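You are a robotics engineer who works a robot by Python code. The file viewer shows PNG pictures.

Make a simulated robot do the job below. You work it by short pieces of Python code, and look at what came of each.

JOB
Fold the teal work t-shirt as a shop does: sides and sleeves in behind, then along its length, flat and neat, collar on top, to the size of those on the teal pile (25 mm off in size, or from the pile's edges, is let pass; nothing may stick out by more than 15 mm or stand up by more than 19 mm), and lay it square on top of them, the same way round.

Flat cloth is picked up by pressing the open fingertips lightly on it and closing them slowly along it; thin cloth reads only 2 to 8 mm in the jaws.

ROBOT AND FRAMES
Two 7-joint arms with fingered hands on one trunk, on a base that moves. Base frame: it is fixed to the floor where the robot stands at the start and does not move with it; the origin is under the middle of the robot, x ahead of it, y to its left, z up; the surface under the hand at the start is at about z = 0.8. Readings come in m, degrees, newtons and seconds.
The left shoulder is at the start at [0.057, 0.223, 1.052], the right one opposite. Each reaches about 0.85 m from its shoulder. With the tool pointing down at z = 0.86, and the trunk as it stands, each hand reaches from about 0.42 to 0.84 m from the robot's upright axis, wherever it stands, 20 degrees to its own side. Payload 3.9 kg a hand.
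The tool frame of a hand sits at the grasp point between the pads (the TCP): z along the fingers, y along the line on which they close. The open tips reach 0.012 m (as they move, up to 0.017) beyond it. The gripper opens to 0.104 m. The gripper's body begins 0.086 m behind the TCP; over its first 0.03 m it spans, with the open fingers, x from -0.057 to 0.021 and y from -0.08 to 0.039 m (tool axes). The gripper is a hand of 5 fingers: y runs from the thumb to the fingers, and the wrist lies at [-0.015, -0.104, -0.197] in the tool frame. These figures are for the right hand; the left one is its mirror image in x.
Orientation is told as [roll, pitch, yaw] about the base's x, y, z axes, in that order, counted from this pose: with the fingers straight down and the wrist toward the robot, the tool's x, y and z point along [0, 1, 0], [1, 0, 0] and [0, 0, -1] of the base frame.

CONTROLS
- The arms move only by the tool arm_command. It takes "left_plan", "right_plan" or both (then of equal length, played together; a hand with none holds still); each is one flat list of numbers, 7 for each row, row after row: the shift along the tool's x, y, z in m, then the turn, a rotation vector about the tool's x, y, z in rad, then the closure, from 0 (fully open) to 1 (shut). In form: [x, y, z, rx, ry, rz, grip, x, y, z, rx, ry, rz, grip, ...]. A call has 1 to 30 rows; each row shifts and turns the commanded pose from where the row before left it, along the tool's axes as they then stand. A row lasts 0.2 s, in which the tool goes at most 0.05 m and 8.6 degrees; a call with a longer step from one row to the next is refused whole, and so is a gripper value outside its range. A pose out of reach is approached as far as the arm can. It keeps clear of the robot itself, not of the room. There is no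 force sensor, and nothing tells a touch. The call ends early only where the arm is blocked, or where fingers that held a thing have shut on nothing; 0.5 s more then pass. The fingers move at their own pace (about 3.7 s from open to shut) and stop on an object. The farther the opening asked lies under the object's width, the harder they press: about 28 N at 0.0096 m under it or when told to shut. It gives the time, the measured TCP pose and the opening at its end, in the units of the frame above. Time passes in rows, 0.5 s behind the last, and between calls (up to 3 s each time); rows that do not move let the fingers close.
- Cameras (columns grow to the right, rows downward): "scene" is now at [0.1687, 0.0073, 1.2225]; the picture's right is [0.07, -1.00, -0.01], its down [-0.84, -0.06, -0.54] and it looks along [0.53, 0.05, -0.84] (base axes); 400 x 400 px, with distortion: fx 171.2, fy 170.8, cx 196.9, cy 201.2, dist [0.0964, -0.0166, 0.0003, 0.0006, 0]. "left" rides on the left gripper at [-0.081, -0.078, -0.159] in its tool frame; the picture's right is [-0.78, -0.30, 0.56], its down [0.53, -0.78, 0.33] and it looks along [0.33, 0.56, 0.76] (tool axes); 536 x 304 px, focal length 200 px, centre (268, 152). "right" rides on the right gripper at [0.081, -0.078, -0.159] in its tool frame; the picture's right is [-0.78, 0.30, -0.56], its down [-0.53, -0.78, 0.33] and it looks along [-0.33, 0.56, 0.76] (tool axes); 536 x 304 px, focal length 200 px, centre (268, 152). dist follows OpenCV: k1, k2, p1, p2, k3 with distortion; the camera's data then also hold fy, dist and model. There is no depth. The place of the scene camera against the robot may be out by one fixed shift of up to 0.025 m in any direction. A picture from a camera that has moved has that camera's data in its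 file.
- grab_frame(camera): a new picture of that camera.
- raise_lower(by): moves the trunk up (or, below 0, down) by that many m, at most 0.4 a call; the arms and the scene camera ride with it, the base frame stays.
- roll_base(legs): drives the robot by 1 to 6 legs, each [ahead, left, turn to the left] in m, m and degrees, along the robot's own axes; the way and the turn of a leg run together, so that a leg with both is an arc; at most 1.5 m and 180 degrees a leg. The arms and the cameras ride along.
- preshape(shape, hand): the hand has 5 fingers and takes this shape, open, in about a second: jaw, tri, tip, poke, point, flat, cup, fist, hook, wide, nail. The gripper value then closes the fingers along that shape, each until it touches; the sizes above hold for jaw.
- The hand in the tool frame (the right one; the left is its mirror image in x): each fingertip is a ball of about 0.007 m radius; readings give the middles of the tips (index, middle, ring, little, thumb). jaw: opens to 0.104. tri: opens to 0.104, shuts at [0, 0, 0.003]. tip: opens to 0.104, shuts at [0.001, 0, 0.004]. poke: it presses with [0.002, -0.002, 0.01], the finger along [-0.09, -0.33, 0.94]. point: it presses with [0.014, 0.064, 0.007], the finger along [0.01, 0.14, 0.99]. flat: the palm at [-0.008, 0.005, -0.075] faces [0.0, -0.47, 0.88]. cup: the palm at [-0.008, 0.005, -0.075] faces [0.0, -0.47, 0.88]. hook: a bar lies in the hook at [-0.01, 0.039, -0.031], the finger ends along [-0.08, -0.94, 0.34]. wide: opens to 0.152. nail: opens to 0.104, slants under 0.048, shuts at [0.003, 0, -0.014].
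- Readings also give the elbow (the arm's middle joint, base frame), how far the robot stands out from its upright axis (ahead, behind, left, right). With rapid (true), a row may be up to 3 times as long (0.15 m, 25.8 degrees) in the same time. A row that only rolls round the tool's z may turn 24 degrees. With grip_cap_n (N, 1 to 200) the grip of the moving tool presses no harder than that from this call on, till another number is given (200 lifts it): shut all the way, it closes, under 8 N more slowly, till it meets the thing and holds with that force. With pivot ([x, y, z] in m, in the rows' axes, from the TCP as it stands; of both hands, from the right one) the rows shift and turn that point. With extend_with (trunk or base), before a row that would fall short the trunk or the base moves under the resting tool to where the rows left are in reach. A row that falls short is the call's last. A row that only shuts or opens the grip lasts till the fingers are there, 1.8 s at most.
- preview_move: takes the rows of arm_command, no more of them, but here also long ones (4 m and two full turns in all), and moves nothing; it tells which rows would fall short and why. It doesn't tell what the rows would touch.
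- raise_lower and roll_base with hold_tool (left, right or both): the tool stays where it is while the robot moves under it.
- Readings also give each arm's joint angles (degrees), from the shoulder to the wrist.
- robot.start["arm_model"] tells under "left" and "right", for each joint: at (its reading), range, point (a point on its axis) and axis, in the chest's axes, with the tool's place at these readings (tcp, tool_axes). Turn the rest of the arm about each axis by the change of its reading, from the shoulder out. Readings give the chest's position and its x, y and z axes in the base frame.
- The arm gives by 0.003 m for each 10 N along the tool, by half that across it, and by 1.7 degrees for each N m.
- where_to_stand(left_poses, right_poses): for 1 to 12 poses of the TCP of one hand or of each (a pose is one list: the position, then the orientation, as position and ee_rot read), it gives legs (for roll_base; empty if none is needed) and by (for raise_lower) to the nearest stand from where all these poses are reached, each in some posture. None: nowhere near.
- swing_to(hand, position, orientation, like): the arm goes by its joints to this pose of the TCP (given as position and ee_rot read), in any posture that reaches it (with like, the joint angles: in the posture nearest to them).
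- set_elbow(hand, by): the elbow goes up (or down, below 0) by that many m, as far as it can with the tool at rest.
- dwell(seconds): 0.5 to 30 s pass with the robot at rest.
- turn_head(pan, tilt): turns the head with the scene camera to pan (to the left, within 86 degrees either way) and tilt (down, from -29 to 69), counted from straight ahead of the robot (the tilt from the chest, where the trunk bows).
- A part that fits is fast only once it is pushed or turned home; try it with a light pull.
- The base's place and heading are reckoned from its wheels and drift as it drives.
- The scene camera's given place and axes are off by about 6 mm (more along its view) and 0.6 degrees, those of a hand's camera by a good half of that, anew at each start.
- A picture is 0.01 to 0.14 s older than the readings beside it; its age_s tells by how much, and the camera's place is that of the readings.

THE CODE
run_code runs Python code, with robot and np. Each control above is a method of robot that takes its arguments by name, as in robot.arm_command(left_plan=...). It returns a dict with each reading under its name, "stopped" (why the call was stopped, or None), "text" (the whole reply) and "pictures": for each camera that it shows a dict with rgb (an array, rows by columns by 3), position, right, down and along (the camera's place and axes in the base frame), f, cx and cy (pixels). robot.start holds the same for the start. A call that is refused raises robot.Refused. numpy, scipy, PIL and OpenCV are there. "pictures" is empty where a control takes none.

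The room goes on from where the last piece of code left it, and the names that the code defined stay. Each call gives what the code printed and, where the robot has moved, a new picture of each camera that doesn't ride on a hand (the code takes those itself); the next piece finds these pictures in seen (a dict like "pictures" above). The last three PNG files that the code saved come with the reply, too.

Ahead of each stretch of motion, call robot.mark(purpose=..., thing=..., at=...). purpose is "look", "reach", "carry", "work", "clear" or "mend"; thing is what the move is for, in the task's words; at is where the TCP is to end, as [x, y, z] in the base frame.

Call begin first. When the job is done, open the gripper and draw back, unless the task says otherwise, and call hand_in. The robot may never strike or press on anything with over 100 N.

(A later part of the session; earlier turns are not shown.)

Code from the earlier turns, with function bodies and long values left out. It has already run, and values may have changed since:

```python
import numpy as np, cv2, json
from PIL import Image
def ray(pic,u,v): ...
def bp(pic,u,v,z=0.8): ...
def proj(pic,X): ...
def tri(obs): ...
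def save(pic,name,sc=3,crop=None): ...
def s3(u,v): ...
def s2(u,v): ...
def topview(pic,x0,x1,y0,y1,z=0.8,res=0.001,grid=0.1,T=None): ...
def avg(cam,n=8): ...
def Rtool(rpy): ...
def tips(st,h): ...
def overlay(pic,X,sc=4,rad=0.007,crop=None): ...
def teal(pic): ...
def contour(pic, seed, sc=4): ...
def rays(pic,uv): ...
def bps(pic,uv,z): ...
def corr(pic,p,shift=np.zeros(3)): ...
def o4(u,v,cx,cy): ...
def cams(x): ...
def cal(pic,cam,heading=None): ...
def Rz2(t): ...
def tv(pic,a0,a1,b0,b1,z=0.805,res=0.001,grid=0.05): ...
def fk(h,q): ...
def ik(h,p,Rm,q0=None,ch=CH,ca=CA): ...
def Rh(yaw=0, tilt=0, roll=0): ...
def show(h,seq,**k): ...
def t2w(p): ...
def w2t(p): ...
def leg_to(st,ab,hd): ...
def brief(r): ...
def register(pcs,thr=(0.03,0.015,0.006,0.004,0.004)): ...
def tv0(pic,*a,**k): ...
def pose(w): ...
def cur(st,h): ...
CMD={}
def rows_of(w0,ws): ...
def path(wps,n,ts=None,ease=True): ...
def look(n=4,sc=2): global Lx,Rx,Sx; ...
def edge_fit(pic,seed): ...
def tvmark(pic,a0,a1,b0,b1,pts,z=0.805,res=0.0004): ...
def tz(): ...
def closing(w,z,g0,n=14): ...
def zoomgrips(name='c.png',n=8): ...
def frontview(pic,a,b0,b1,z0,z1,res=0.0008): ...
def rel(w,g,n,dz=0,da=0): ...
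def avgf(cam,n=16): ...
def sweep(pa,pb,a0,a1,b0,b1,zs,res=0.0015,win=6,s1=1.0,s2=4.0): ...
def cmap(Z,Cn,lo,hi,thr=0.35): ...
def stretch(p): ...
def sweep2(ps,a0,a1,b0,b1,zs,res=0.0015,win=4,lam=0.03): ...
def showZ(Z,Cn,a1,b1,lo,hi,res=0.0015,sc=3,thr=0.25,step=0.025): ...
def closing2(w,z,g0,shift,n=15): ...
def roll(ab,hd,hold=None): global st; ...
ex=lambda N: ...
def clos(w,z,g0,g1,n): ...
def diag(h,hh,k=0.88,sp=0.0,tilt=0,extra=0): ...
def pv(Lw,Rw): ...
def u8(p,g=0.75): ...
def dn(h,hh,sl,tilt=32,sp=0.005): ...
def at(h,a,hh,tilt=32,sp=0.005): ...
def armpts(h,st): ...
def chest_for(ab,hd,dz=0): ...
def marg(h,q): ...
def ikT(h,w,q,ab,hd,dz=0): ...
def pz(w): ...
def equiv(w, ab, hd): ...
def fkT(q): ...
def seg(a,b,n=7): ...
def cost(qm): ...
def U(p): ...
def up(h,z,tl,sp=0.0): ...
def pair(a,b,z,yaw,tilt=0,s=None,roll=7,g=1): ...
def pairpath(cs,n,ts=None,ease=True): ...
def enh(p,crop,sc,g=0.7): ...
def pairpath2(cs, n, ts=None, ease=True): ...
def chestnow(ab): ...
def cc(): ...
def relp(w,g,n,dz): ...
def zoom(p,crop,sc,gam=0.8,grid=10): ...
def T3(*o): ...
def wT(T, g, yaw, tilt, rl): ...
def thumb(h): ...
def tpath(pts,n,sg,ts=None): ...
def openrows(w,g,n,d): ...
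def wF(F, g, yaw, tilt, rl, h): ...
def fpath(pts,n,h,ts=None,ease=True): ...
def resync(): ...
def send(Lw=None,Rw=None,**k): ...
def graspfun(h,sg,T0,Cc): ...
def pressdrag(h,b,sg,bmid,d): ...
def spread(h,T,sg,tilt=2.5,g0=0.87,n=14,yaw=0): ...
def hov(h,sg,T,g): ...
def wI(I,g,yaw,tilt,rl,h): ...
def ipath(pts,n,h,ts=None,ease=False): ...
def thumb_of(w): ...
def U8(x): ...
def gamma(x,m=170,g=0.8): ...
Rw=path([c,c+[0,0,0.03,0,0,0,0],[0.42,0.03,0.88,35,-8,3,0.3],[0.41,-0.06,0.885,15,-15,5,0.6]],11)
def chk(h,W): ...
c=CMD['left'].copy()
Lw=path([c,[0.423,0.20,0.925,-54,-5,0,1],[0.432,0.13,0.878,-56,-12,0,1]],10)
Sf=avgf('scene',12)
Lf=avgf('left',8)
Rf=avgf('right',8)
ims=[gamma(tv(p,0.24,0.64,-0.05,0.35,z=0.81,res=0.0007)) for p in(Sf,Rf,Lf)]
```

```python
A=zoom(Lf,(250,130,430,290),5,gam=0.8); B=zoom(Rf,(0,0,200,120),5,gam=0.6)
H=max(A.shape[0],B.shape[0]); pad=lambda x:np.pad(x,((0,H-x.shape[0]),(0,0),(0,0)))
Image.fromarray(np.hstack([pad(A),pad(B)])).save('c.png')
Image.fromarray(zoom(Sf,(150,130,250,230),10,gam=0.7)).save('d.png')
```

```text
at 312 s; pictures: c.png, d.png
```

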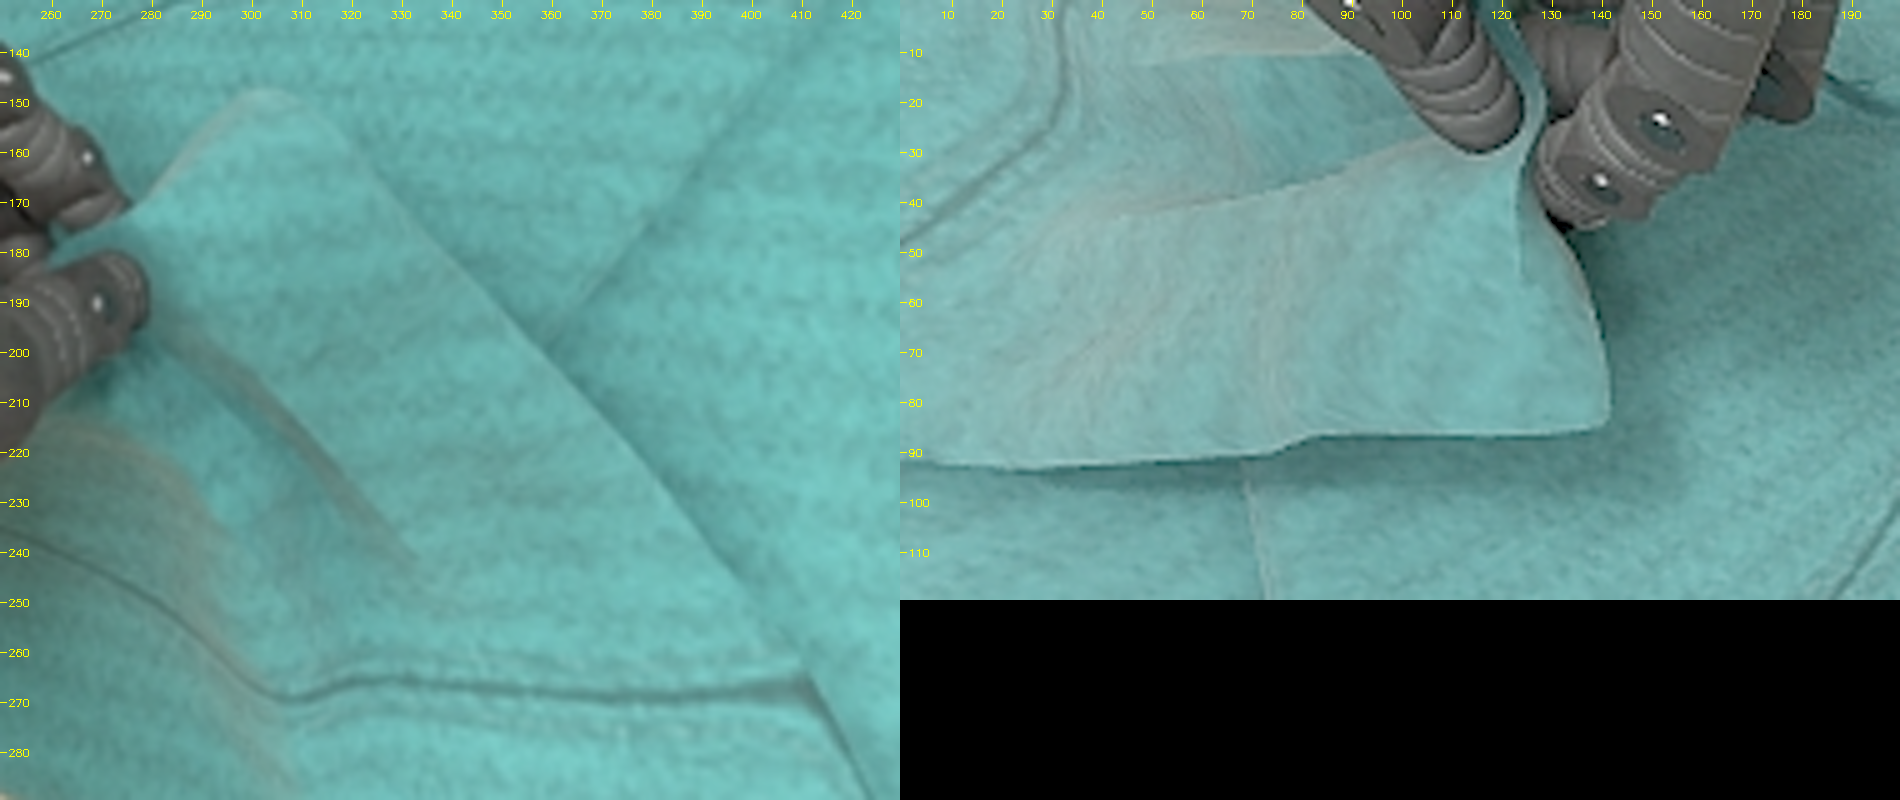

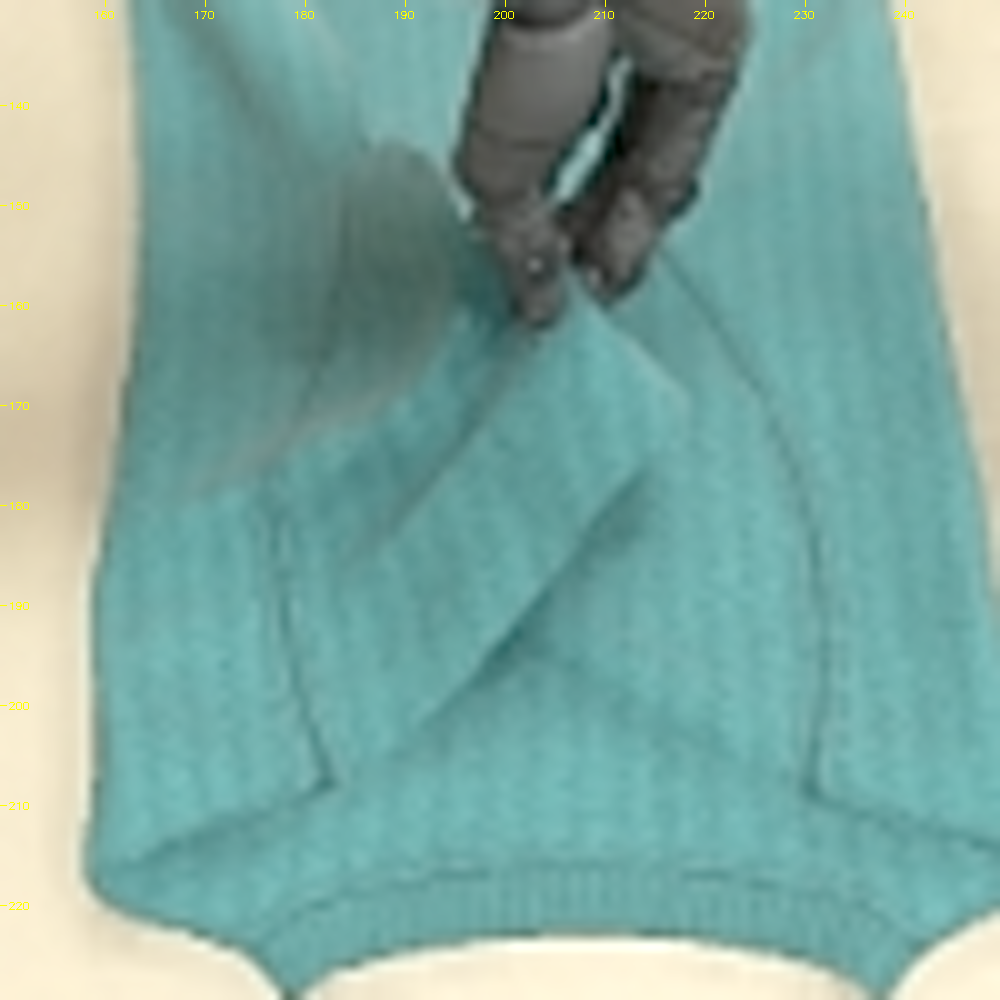

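```python
P1=T3((Lf,303,148),(Rf,141,83),(Sf,218,171)); print(P1)
P2=T3((Lf,412,266),(Sf,182.5,208)); print(P2)
P3=T3((Lf,417,126),(Rf,88.5,192),(Sf,231,209)); print(P3)
print(np.linalg.norm(P1[0]-P2[0]))
print(w2t(Rf['position']),w2t(Lf['position']),w2t(Sf['position']))
tz()
Z,Cn=sweep2([Rf,Lf],0.32,0.47,0.04,0.22,np.arange(0.80,0.89,0.001),res=0.001,win=3,lam=0.01)
Image.fromarray(showZ(Z,Cn,0.47,0.22,0.8,0.89,res=0.001,sc=5,step=0.0125)).save('d.png')
```

```text
(array([0.4091, 0.0872, 0.8576]), [array([-2. ,  0.1]), array([-1.3,  1.6]), array([-0.,  0.])])
(array([0.3118, 0.1856, 0.8144]), [array([-0.2,  0.7]), array([0.2, 0.1])])
(array([0.3098, 0.0531, 0.812 ]), [array([-1.8, -1.8]), array([-1.6, -0.3]), array([-0.3,  0.4])])
0.14496927260630094
[ 0.36613388 -0.0057845   1.05985105] [0.33870775 0.12113156 1.04757418] [0.07776194 0.14505043 1.22615733]
left [[0.4329, 0.1185, 0.8714], [0.4428, 0.1325, 0.8747], [0.4551, 0.146, 0.8788], [0.4692, 0.1499, 0.8901], [0.4276, 0.1306, 0.8783]]
right [[0.432, -0.0479, 0.8747], [0.4367, -0.0646, 0.8716], [0.443, -0.0807, 0.8751], [0.4522, -0.0952, 0.8847], [0.3811, -0.0683, 0.8893]]
at 312 s; pictures: d.png
```

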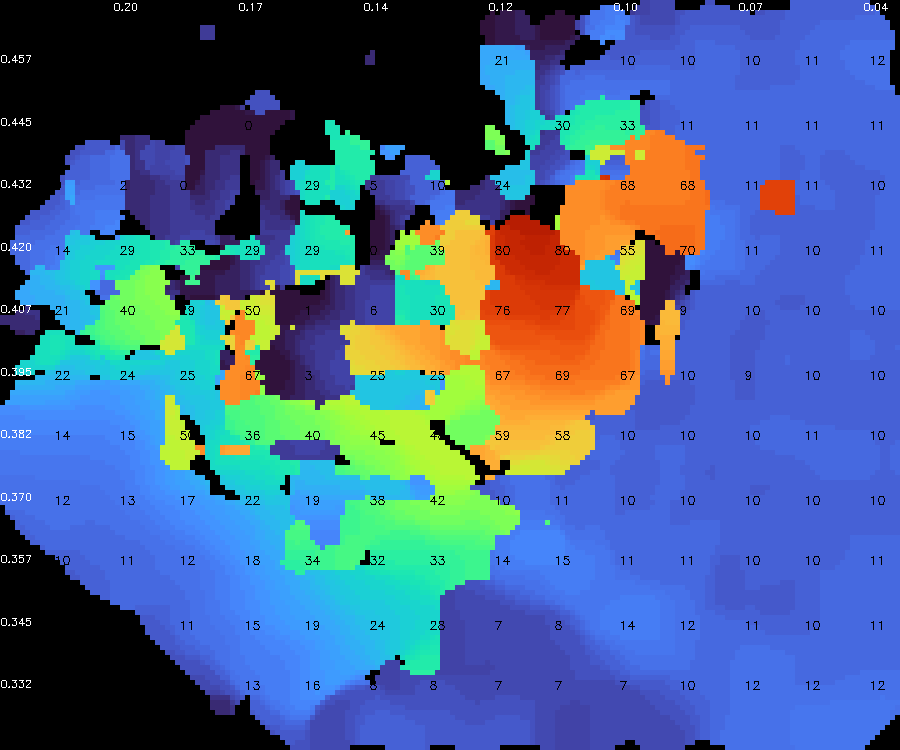

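```python
c=CMD['left'].copy()
Lw=path([c,[0.431,0.128,0.876,-56,32,0,1]],8)
print(chk('left',Lw),pv(Lw,None))
send(Lw,None); look()
Sf=avgf('scene',12); Lf=avgf('left',8); Rf=avgf('right',8)
A=zoom(Lf,(230,100,430,260),5,gam=0.8); B=zoom(Rf,(0,0,200,120),5,gam=0.6)
H=max(A.shape[0],B.shape[0]); pad=lambda x:np.pad(x,((0,H-x.shape[0]),(0,0),(0,0)))
Image.fromarray(np.hstack([pad(A),pad(B)])).save('c.png')
```

```text
(np.float64(0.0005), np.float64(7.18)) every row is in reach
t 314.6 stopped None base [-0.0473, 0.1534, -15.8] chest [-0.0279, 0.1471, 1.0598]
  left [0.4307 0.1279 0.8763] [0.3, -31.9, np.float64(-55.9)] gap 0.0 q [70.5, 40.7, -66.5, 113.6, 54.3, -34.2, 17.7]
  right [ 0.409  -0.0604  0.8848] [5.0, 14.8, np.float64(15.0)] gap 0.0418 q [88.9, 52.1, -67.6, 108.5, 77.0, -85.6, 41.7]
at 315 s; pictures: scene, a.png, b.png, c.png
```

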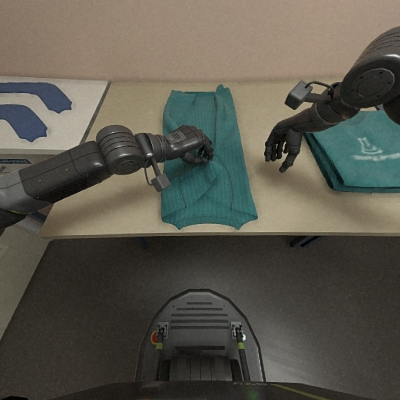

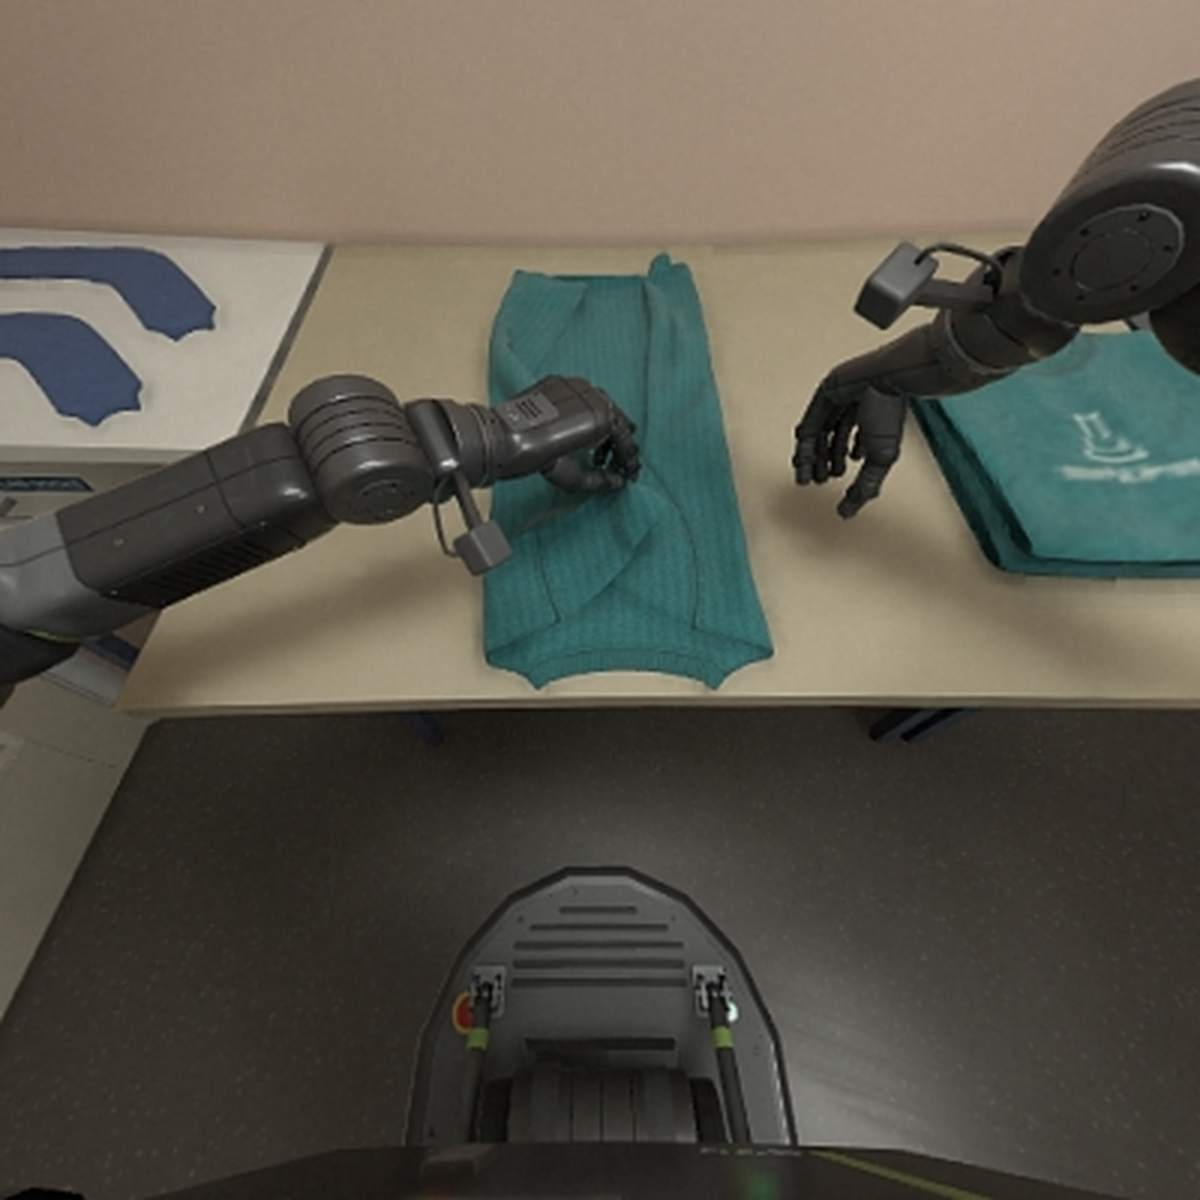

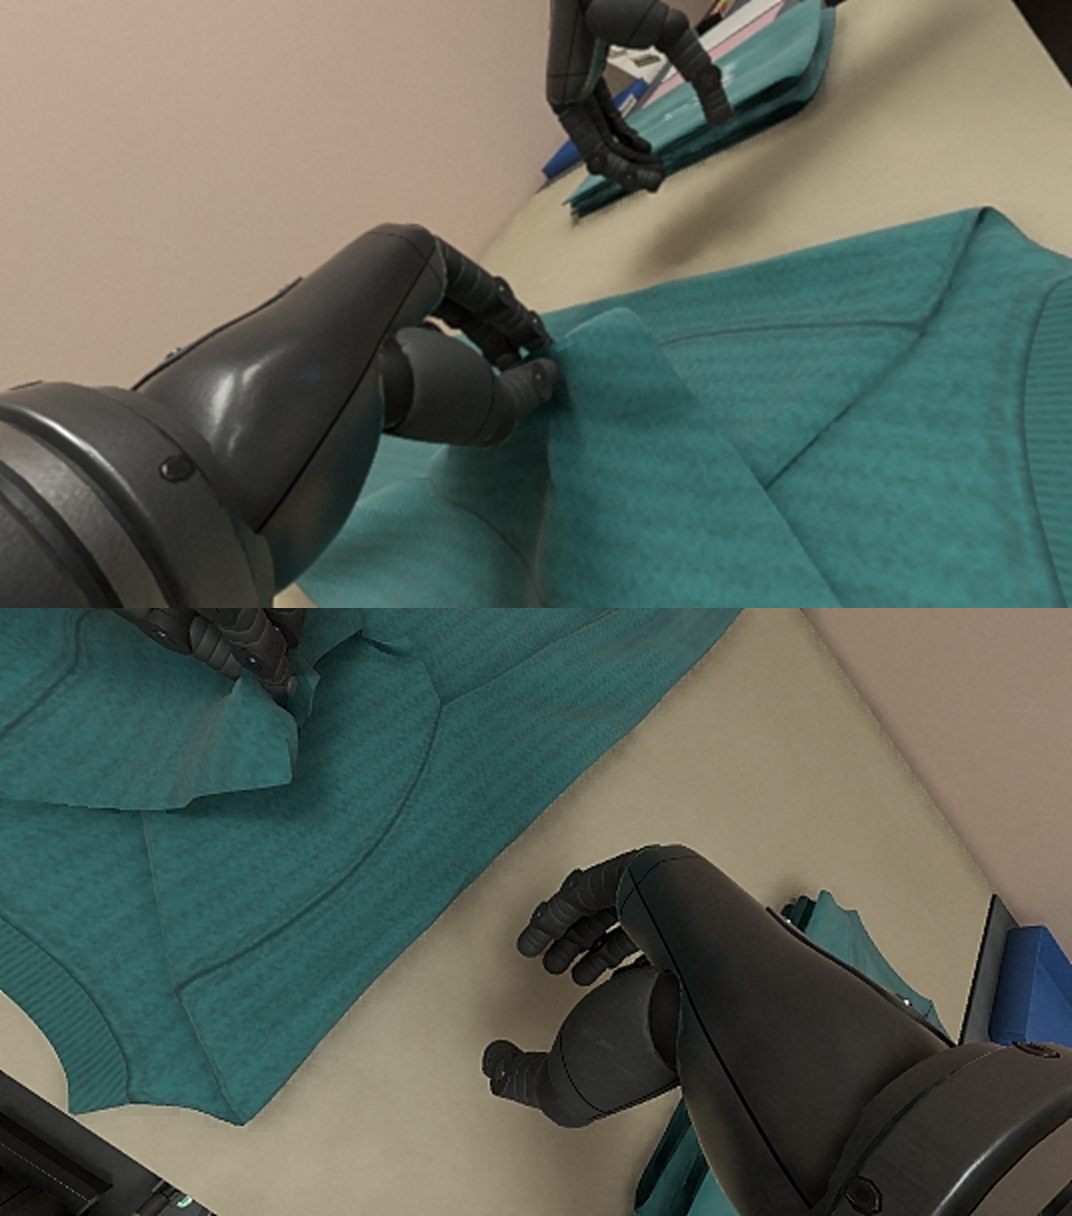

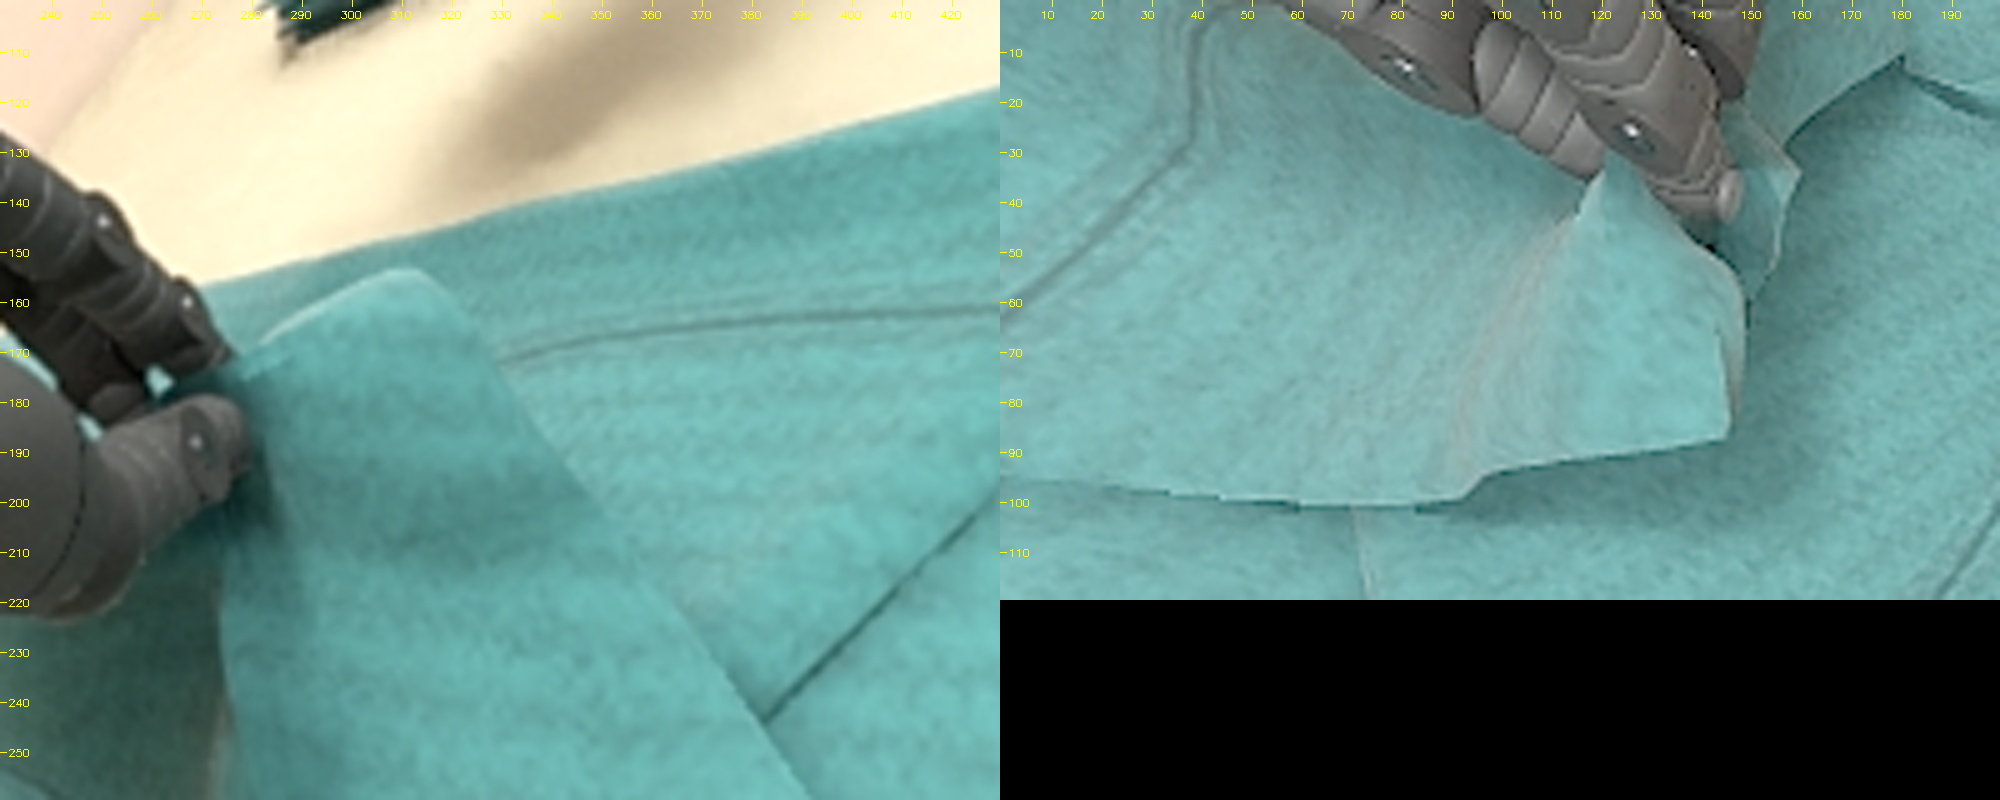

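```python
c=CMD['left'].copy()
Lw=path([c,[0.421,0.147,0.860,-56,30,0,1],[0.415,0.158,0.838,-56,20,0,1]],8)
print(chk('left',Lw),pv(Lw,None))
send(Lw,None); look()
Sf=avgf('scene',12); Lf=avgf('left',8); Rf=avgf('right',8)
A=zoom(Lf,(230,100,430,260),5,gam=0.8); B=zoom(Rf,(0,0,200,120),5,gam=0.6)
H=max(A.shape[0],B.shape[0]); pad=lambda x:np.pad(x,((0,H-x.shape[0]),(0,0),(0,0)))
Image.fromarray(np.hstack([pad(A),pad(B)])).save('c.png')
```

```text
(np.float64(0.0082), np.float64(3.1)) every row is in reach
t 316.9 stopped None base [-0.0473, 0.1533, -15.8] chest [-0.0281, 0.1472, 1.06]
  left [0.4149 0.158  0.8384] [-0.1, -20.1, np.float64(-55.7)] gap 0.0 q [74.3, 43.2, -71.5, 113.8, 60.9, -41.8, 15.3]
  right [ 0.4089 -0.0604  0.8849] [5.0, 14.8, np.float64(15.0)] gap 0.0418 q [88.9, 52.1, -67.6, 108.5, 77.0, -85.6, 41.7]
at 317 s; pictures: scene, a.png, b.png, c.png
```

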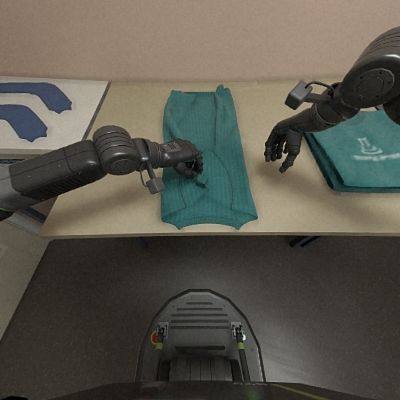

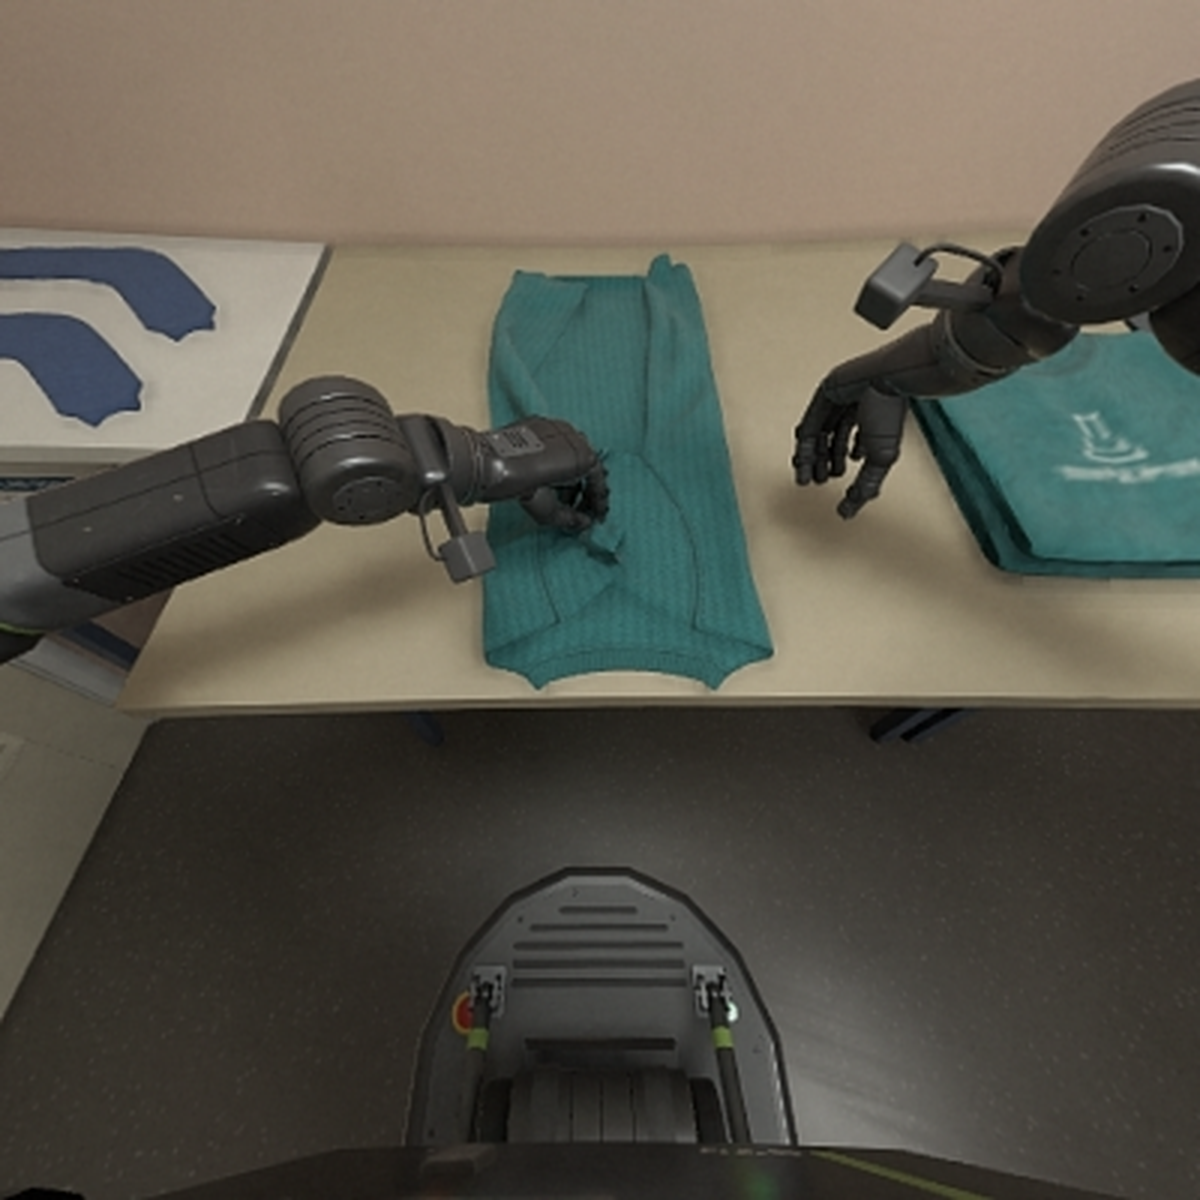

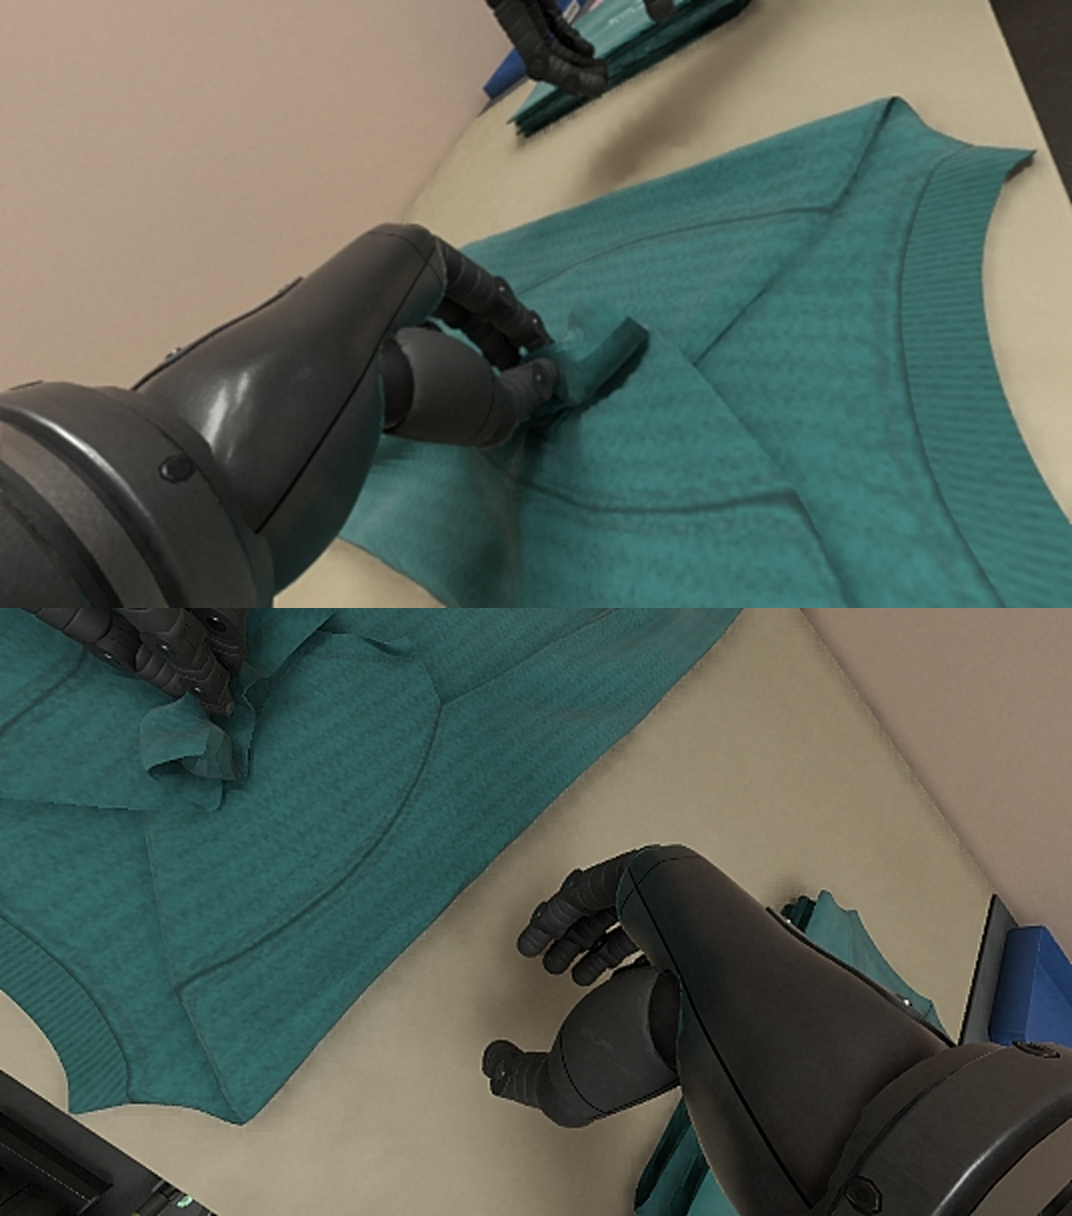

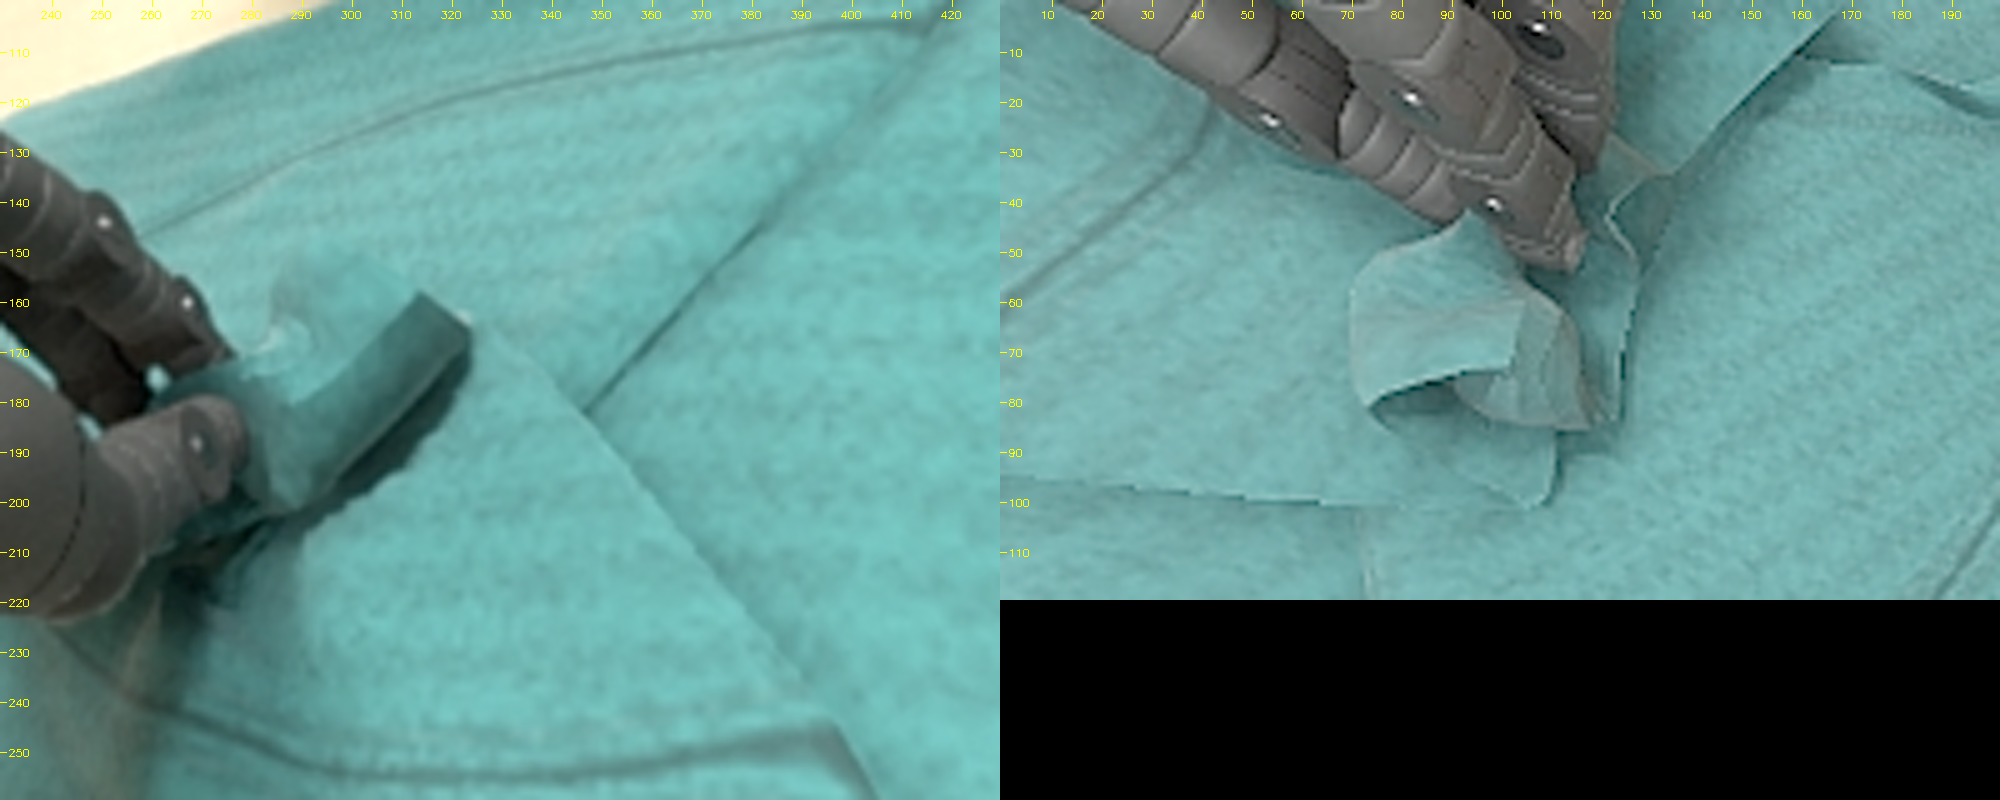

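```python
c=CMD['left'].copy()
Lw=path([c,[0.424,0.138,0.842,-56,26,0,1],[0.433,0.118,0.838,-56,24,0,1]],7)
print(chk('left',Lw),pv(Lw,None))
send(Lw,None); look()
Sf=avgf('scene',12); Lf=avgf('left',8); Rf=avgf('right',8)
A=zoom(Lf,(230,100,430,260),5,gam=0.8); B=zoom(Rf,(20,0,220,160),5,gam=0.6)
H=max(A.shape[0],B.shape[0]); pad=lambda x:np.pad(x,((0,H-x.shape[0]),(0,0),(0,0)))
Image.fromarray(np.hstack([pad(A),pad(B)])).save('c.png')
```

```text
(np.float64(0.0083), np.float64(2.32)) every row is in reach
t 318.8 stopped None base [-0.0473, 0.1534, -15.8] chest [-0.0279, 0.1469, 1.06]
  left [0.4326 0.1181 0.8384] [0.1, -24.0, np.float64(-56.0)] gap 0.0 q [72.6, 36.7, -70.8, 109.3, 55.4, -39.3, 17.0]
  right [ 0.4091 -0.0609  0.885 ] [5.0, 14.8, np.float64(15.0)] gap 0.0418 q [88.9, 52.1, -67.6, 108.5, 77.0, -85.6, 41.6]
at 319 s; pictures: scene, a.png, b.png, c.png
```

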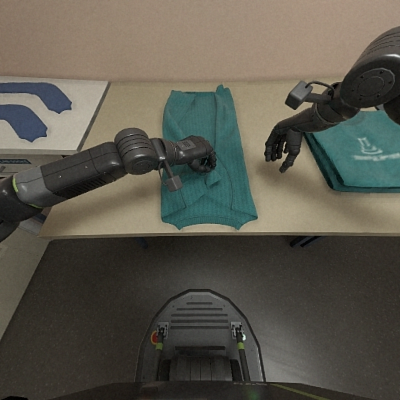

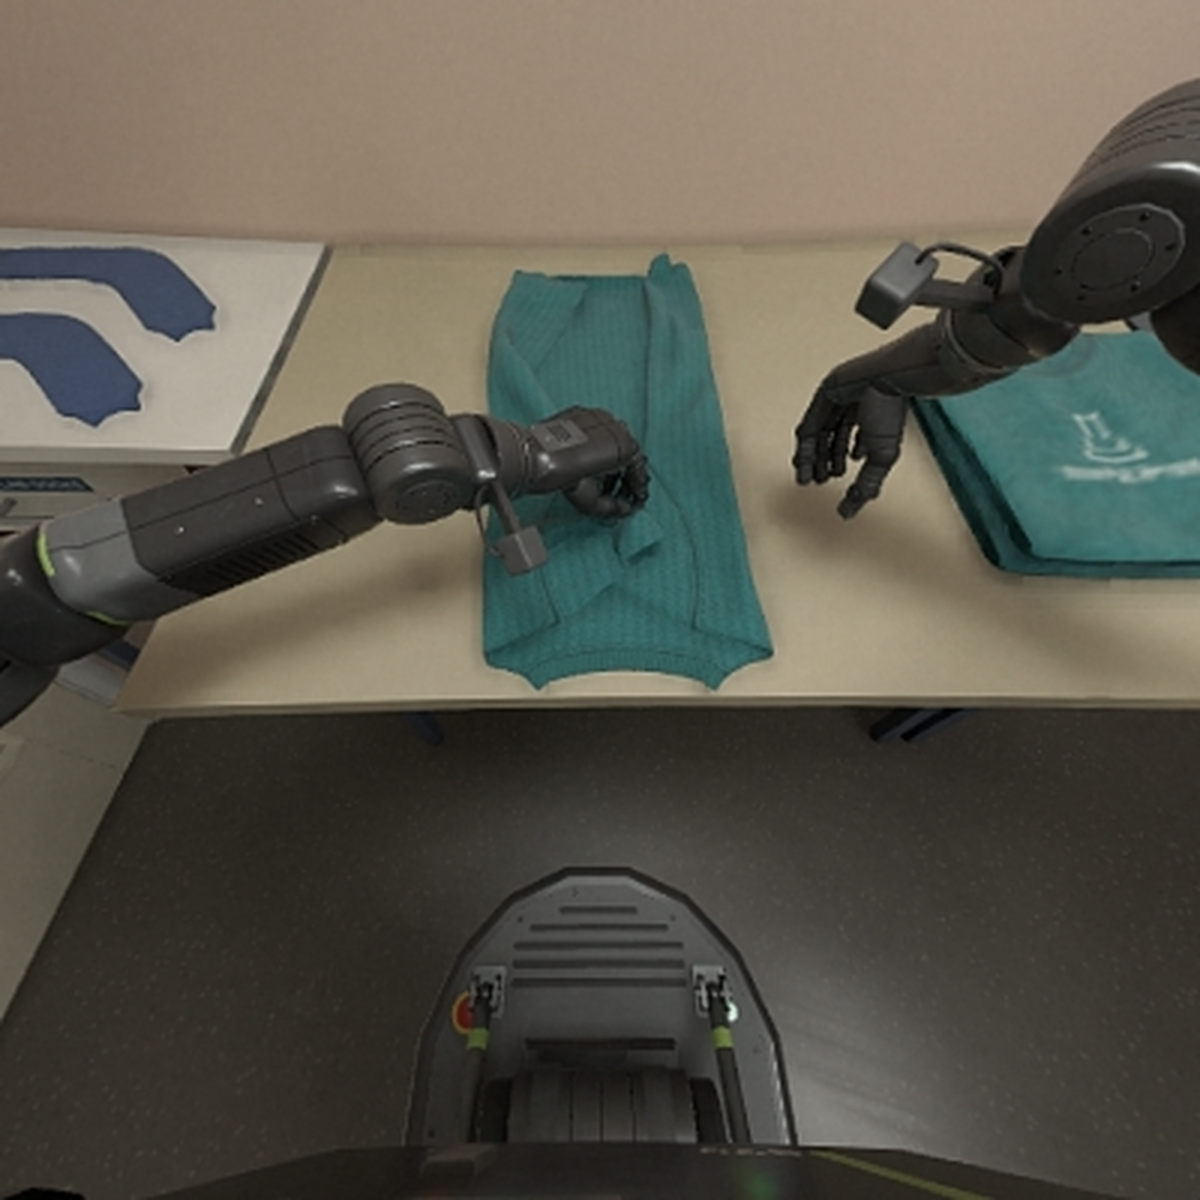

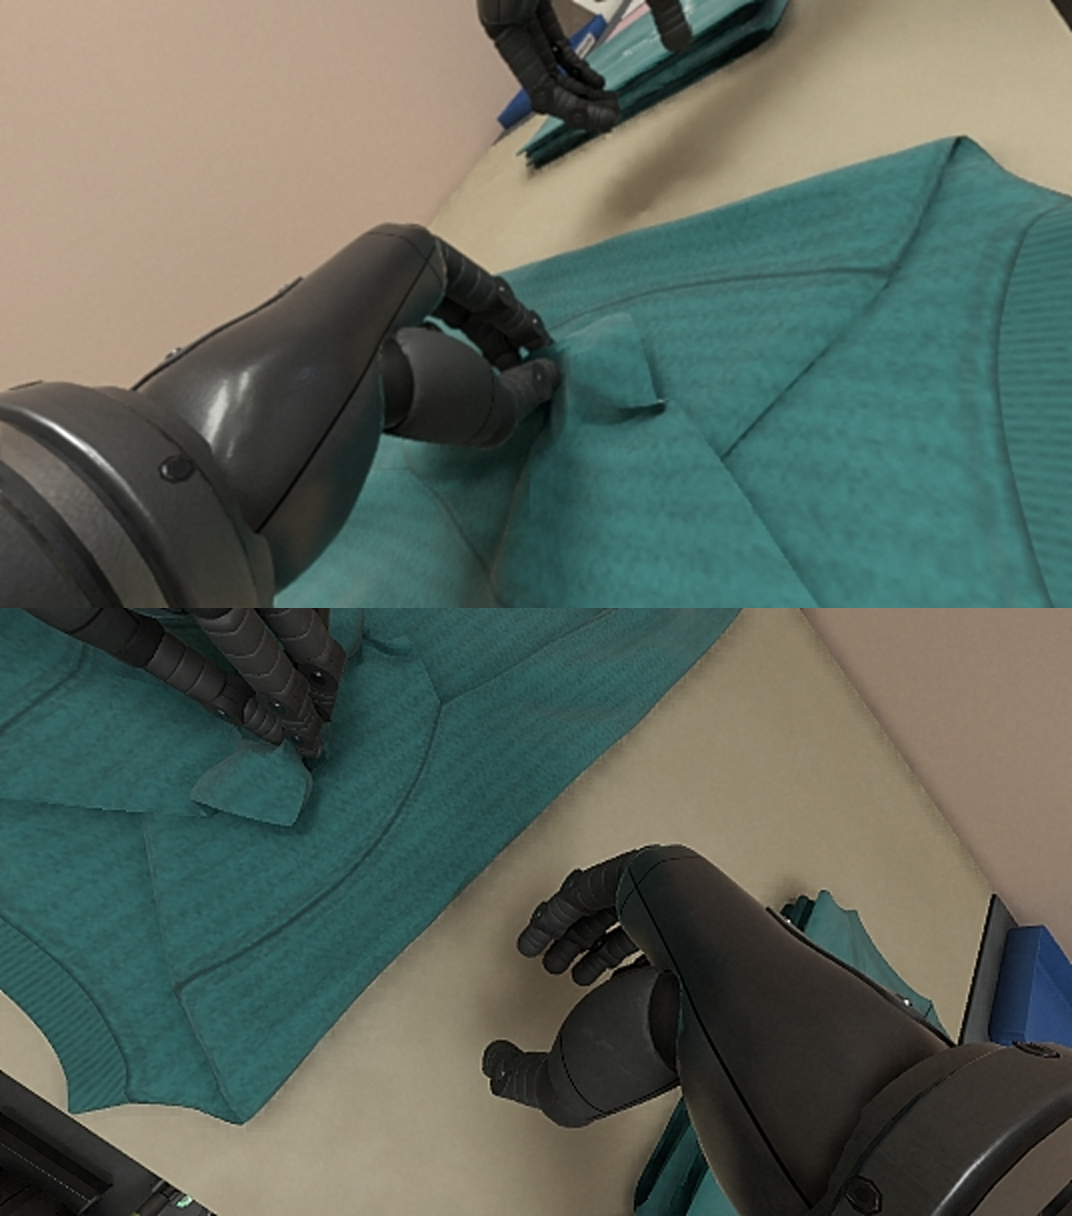

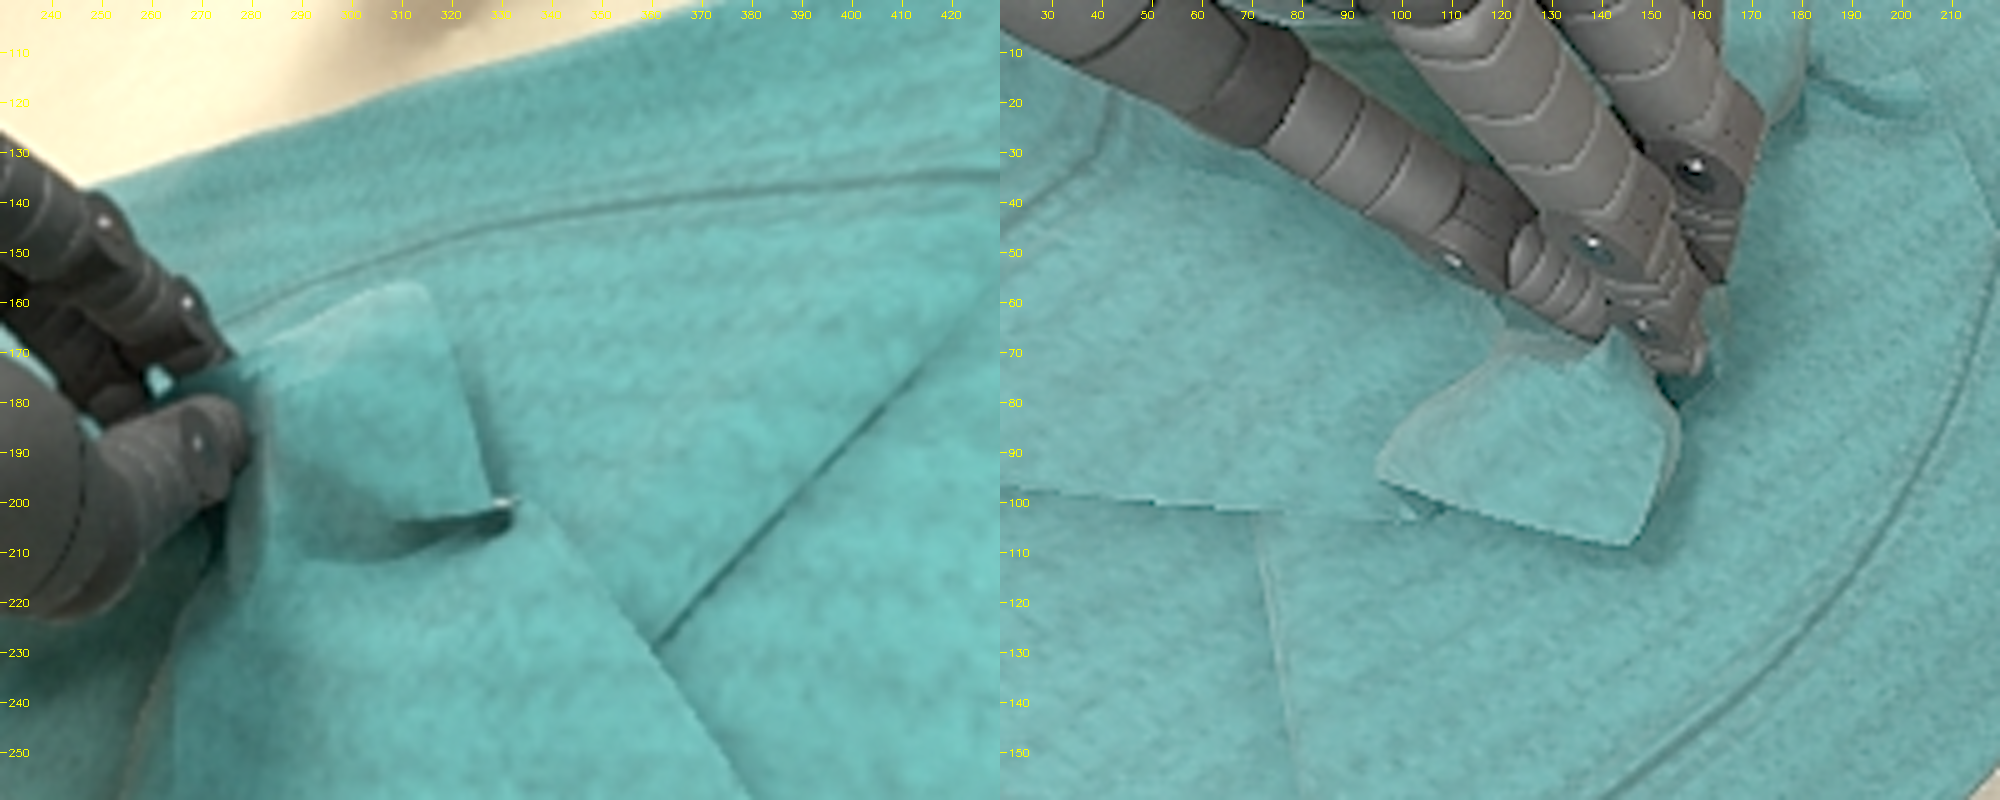

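```python
c=CMD['left'].copy()
Lw=path([c,[0.421,0.143,0.838,-56,22,0,1],[0.412,0.162,0.831,-56,14,0,1]],8)
print(chk('left',Lw),pv(Lw,None))
robot.mark(purpose='mend',thing='tucked-under cuff of the left sleeve of the teal t-shirt',at=t2w([0.412,0.162,0.825]).tolist())
send(Lw,None); look(); tz()
def two():
    global Sf,Lf,Rf
    Sf=avgf('scene',12); Lf=avgf('left',8); Rf=avgf('right',8)
two()
A=zoom(Lf,(230,100,430,260),5,gam=0.8); B=zoom(Rf,(20,0,220,160),5,gam=0.6)
Image.fromarray(np.hstack([A,B])).save('c.png')
```

```text
(np.float64(0.008), np.float64(2.62)) every row is in reach
t 320.8 stopped None base [-0.0473, 0.1533, -15.8] chest [-0.0279, 0.1471, 1.06]
  left [0.4116 0.1621 0.8315] [-0.2, -14.0, np.float64(-55.9)] gap 0.0 q [76.7, 41.4, -72.3, 112.4, 64.1, -48.2, 14.3]
  right [ 0.4092 -0.0608  0.885 ] [5.0, 14.8, np.float64(15.0)] gap 0.0418 q [88.9, 52.1, -67.6, 108.5, 77.0, -85.6, 41.6]
left [[0.413, 0.1478, 0.8282], [0.4231, 0.1627, 0.8301], [0.4348, 0.1773, 0.8318], [0.4459, 0.1857, 0.844], [0.4078, 0.1599, 0.83]]
right [[0.4321, -0.0478, 0.875], [0.4368, -0.0645, 0.8719], [0.4431, -0.0806, 0.8754], [0.4523, -0.0951, 0.885], [0.3812, -0.0682, 0.8896]]
at 321 s; pictures: scene, a.png, b.png, c.png
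```

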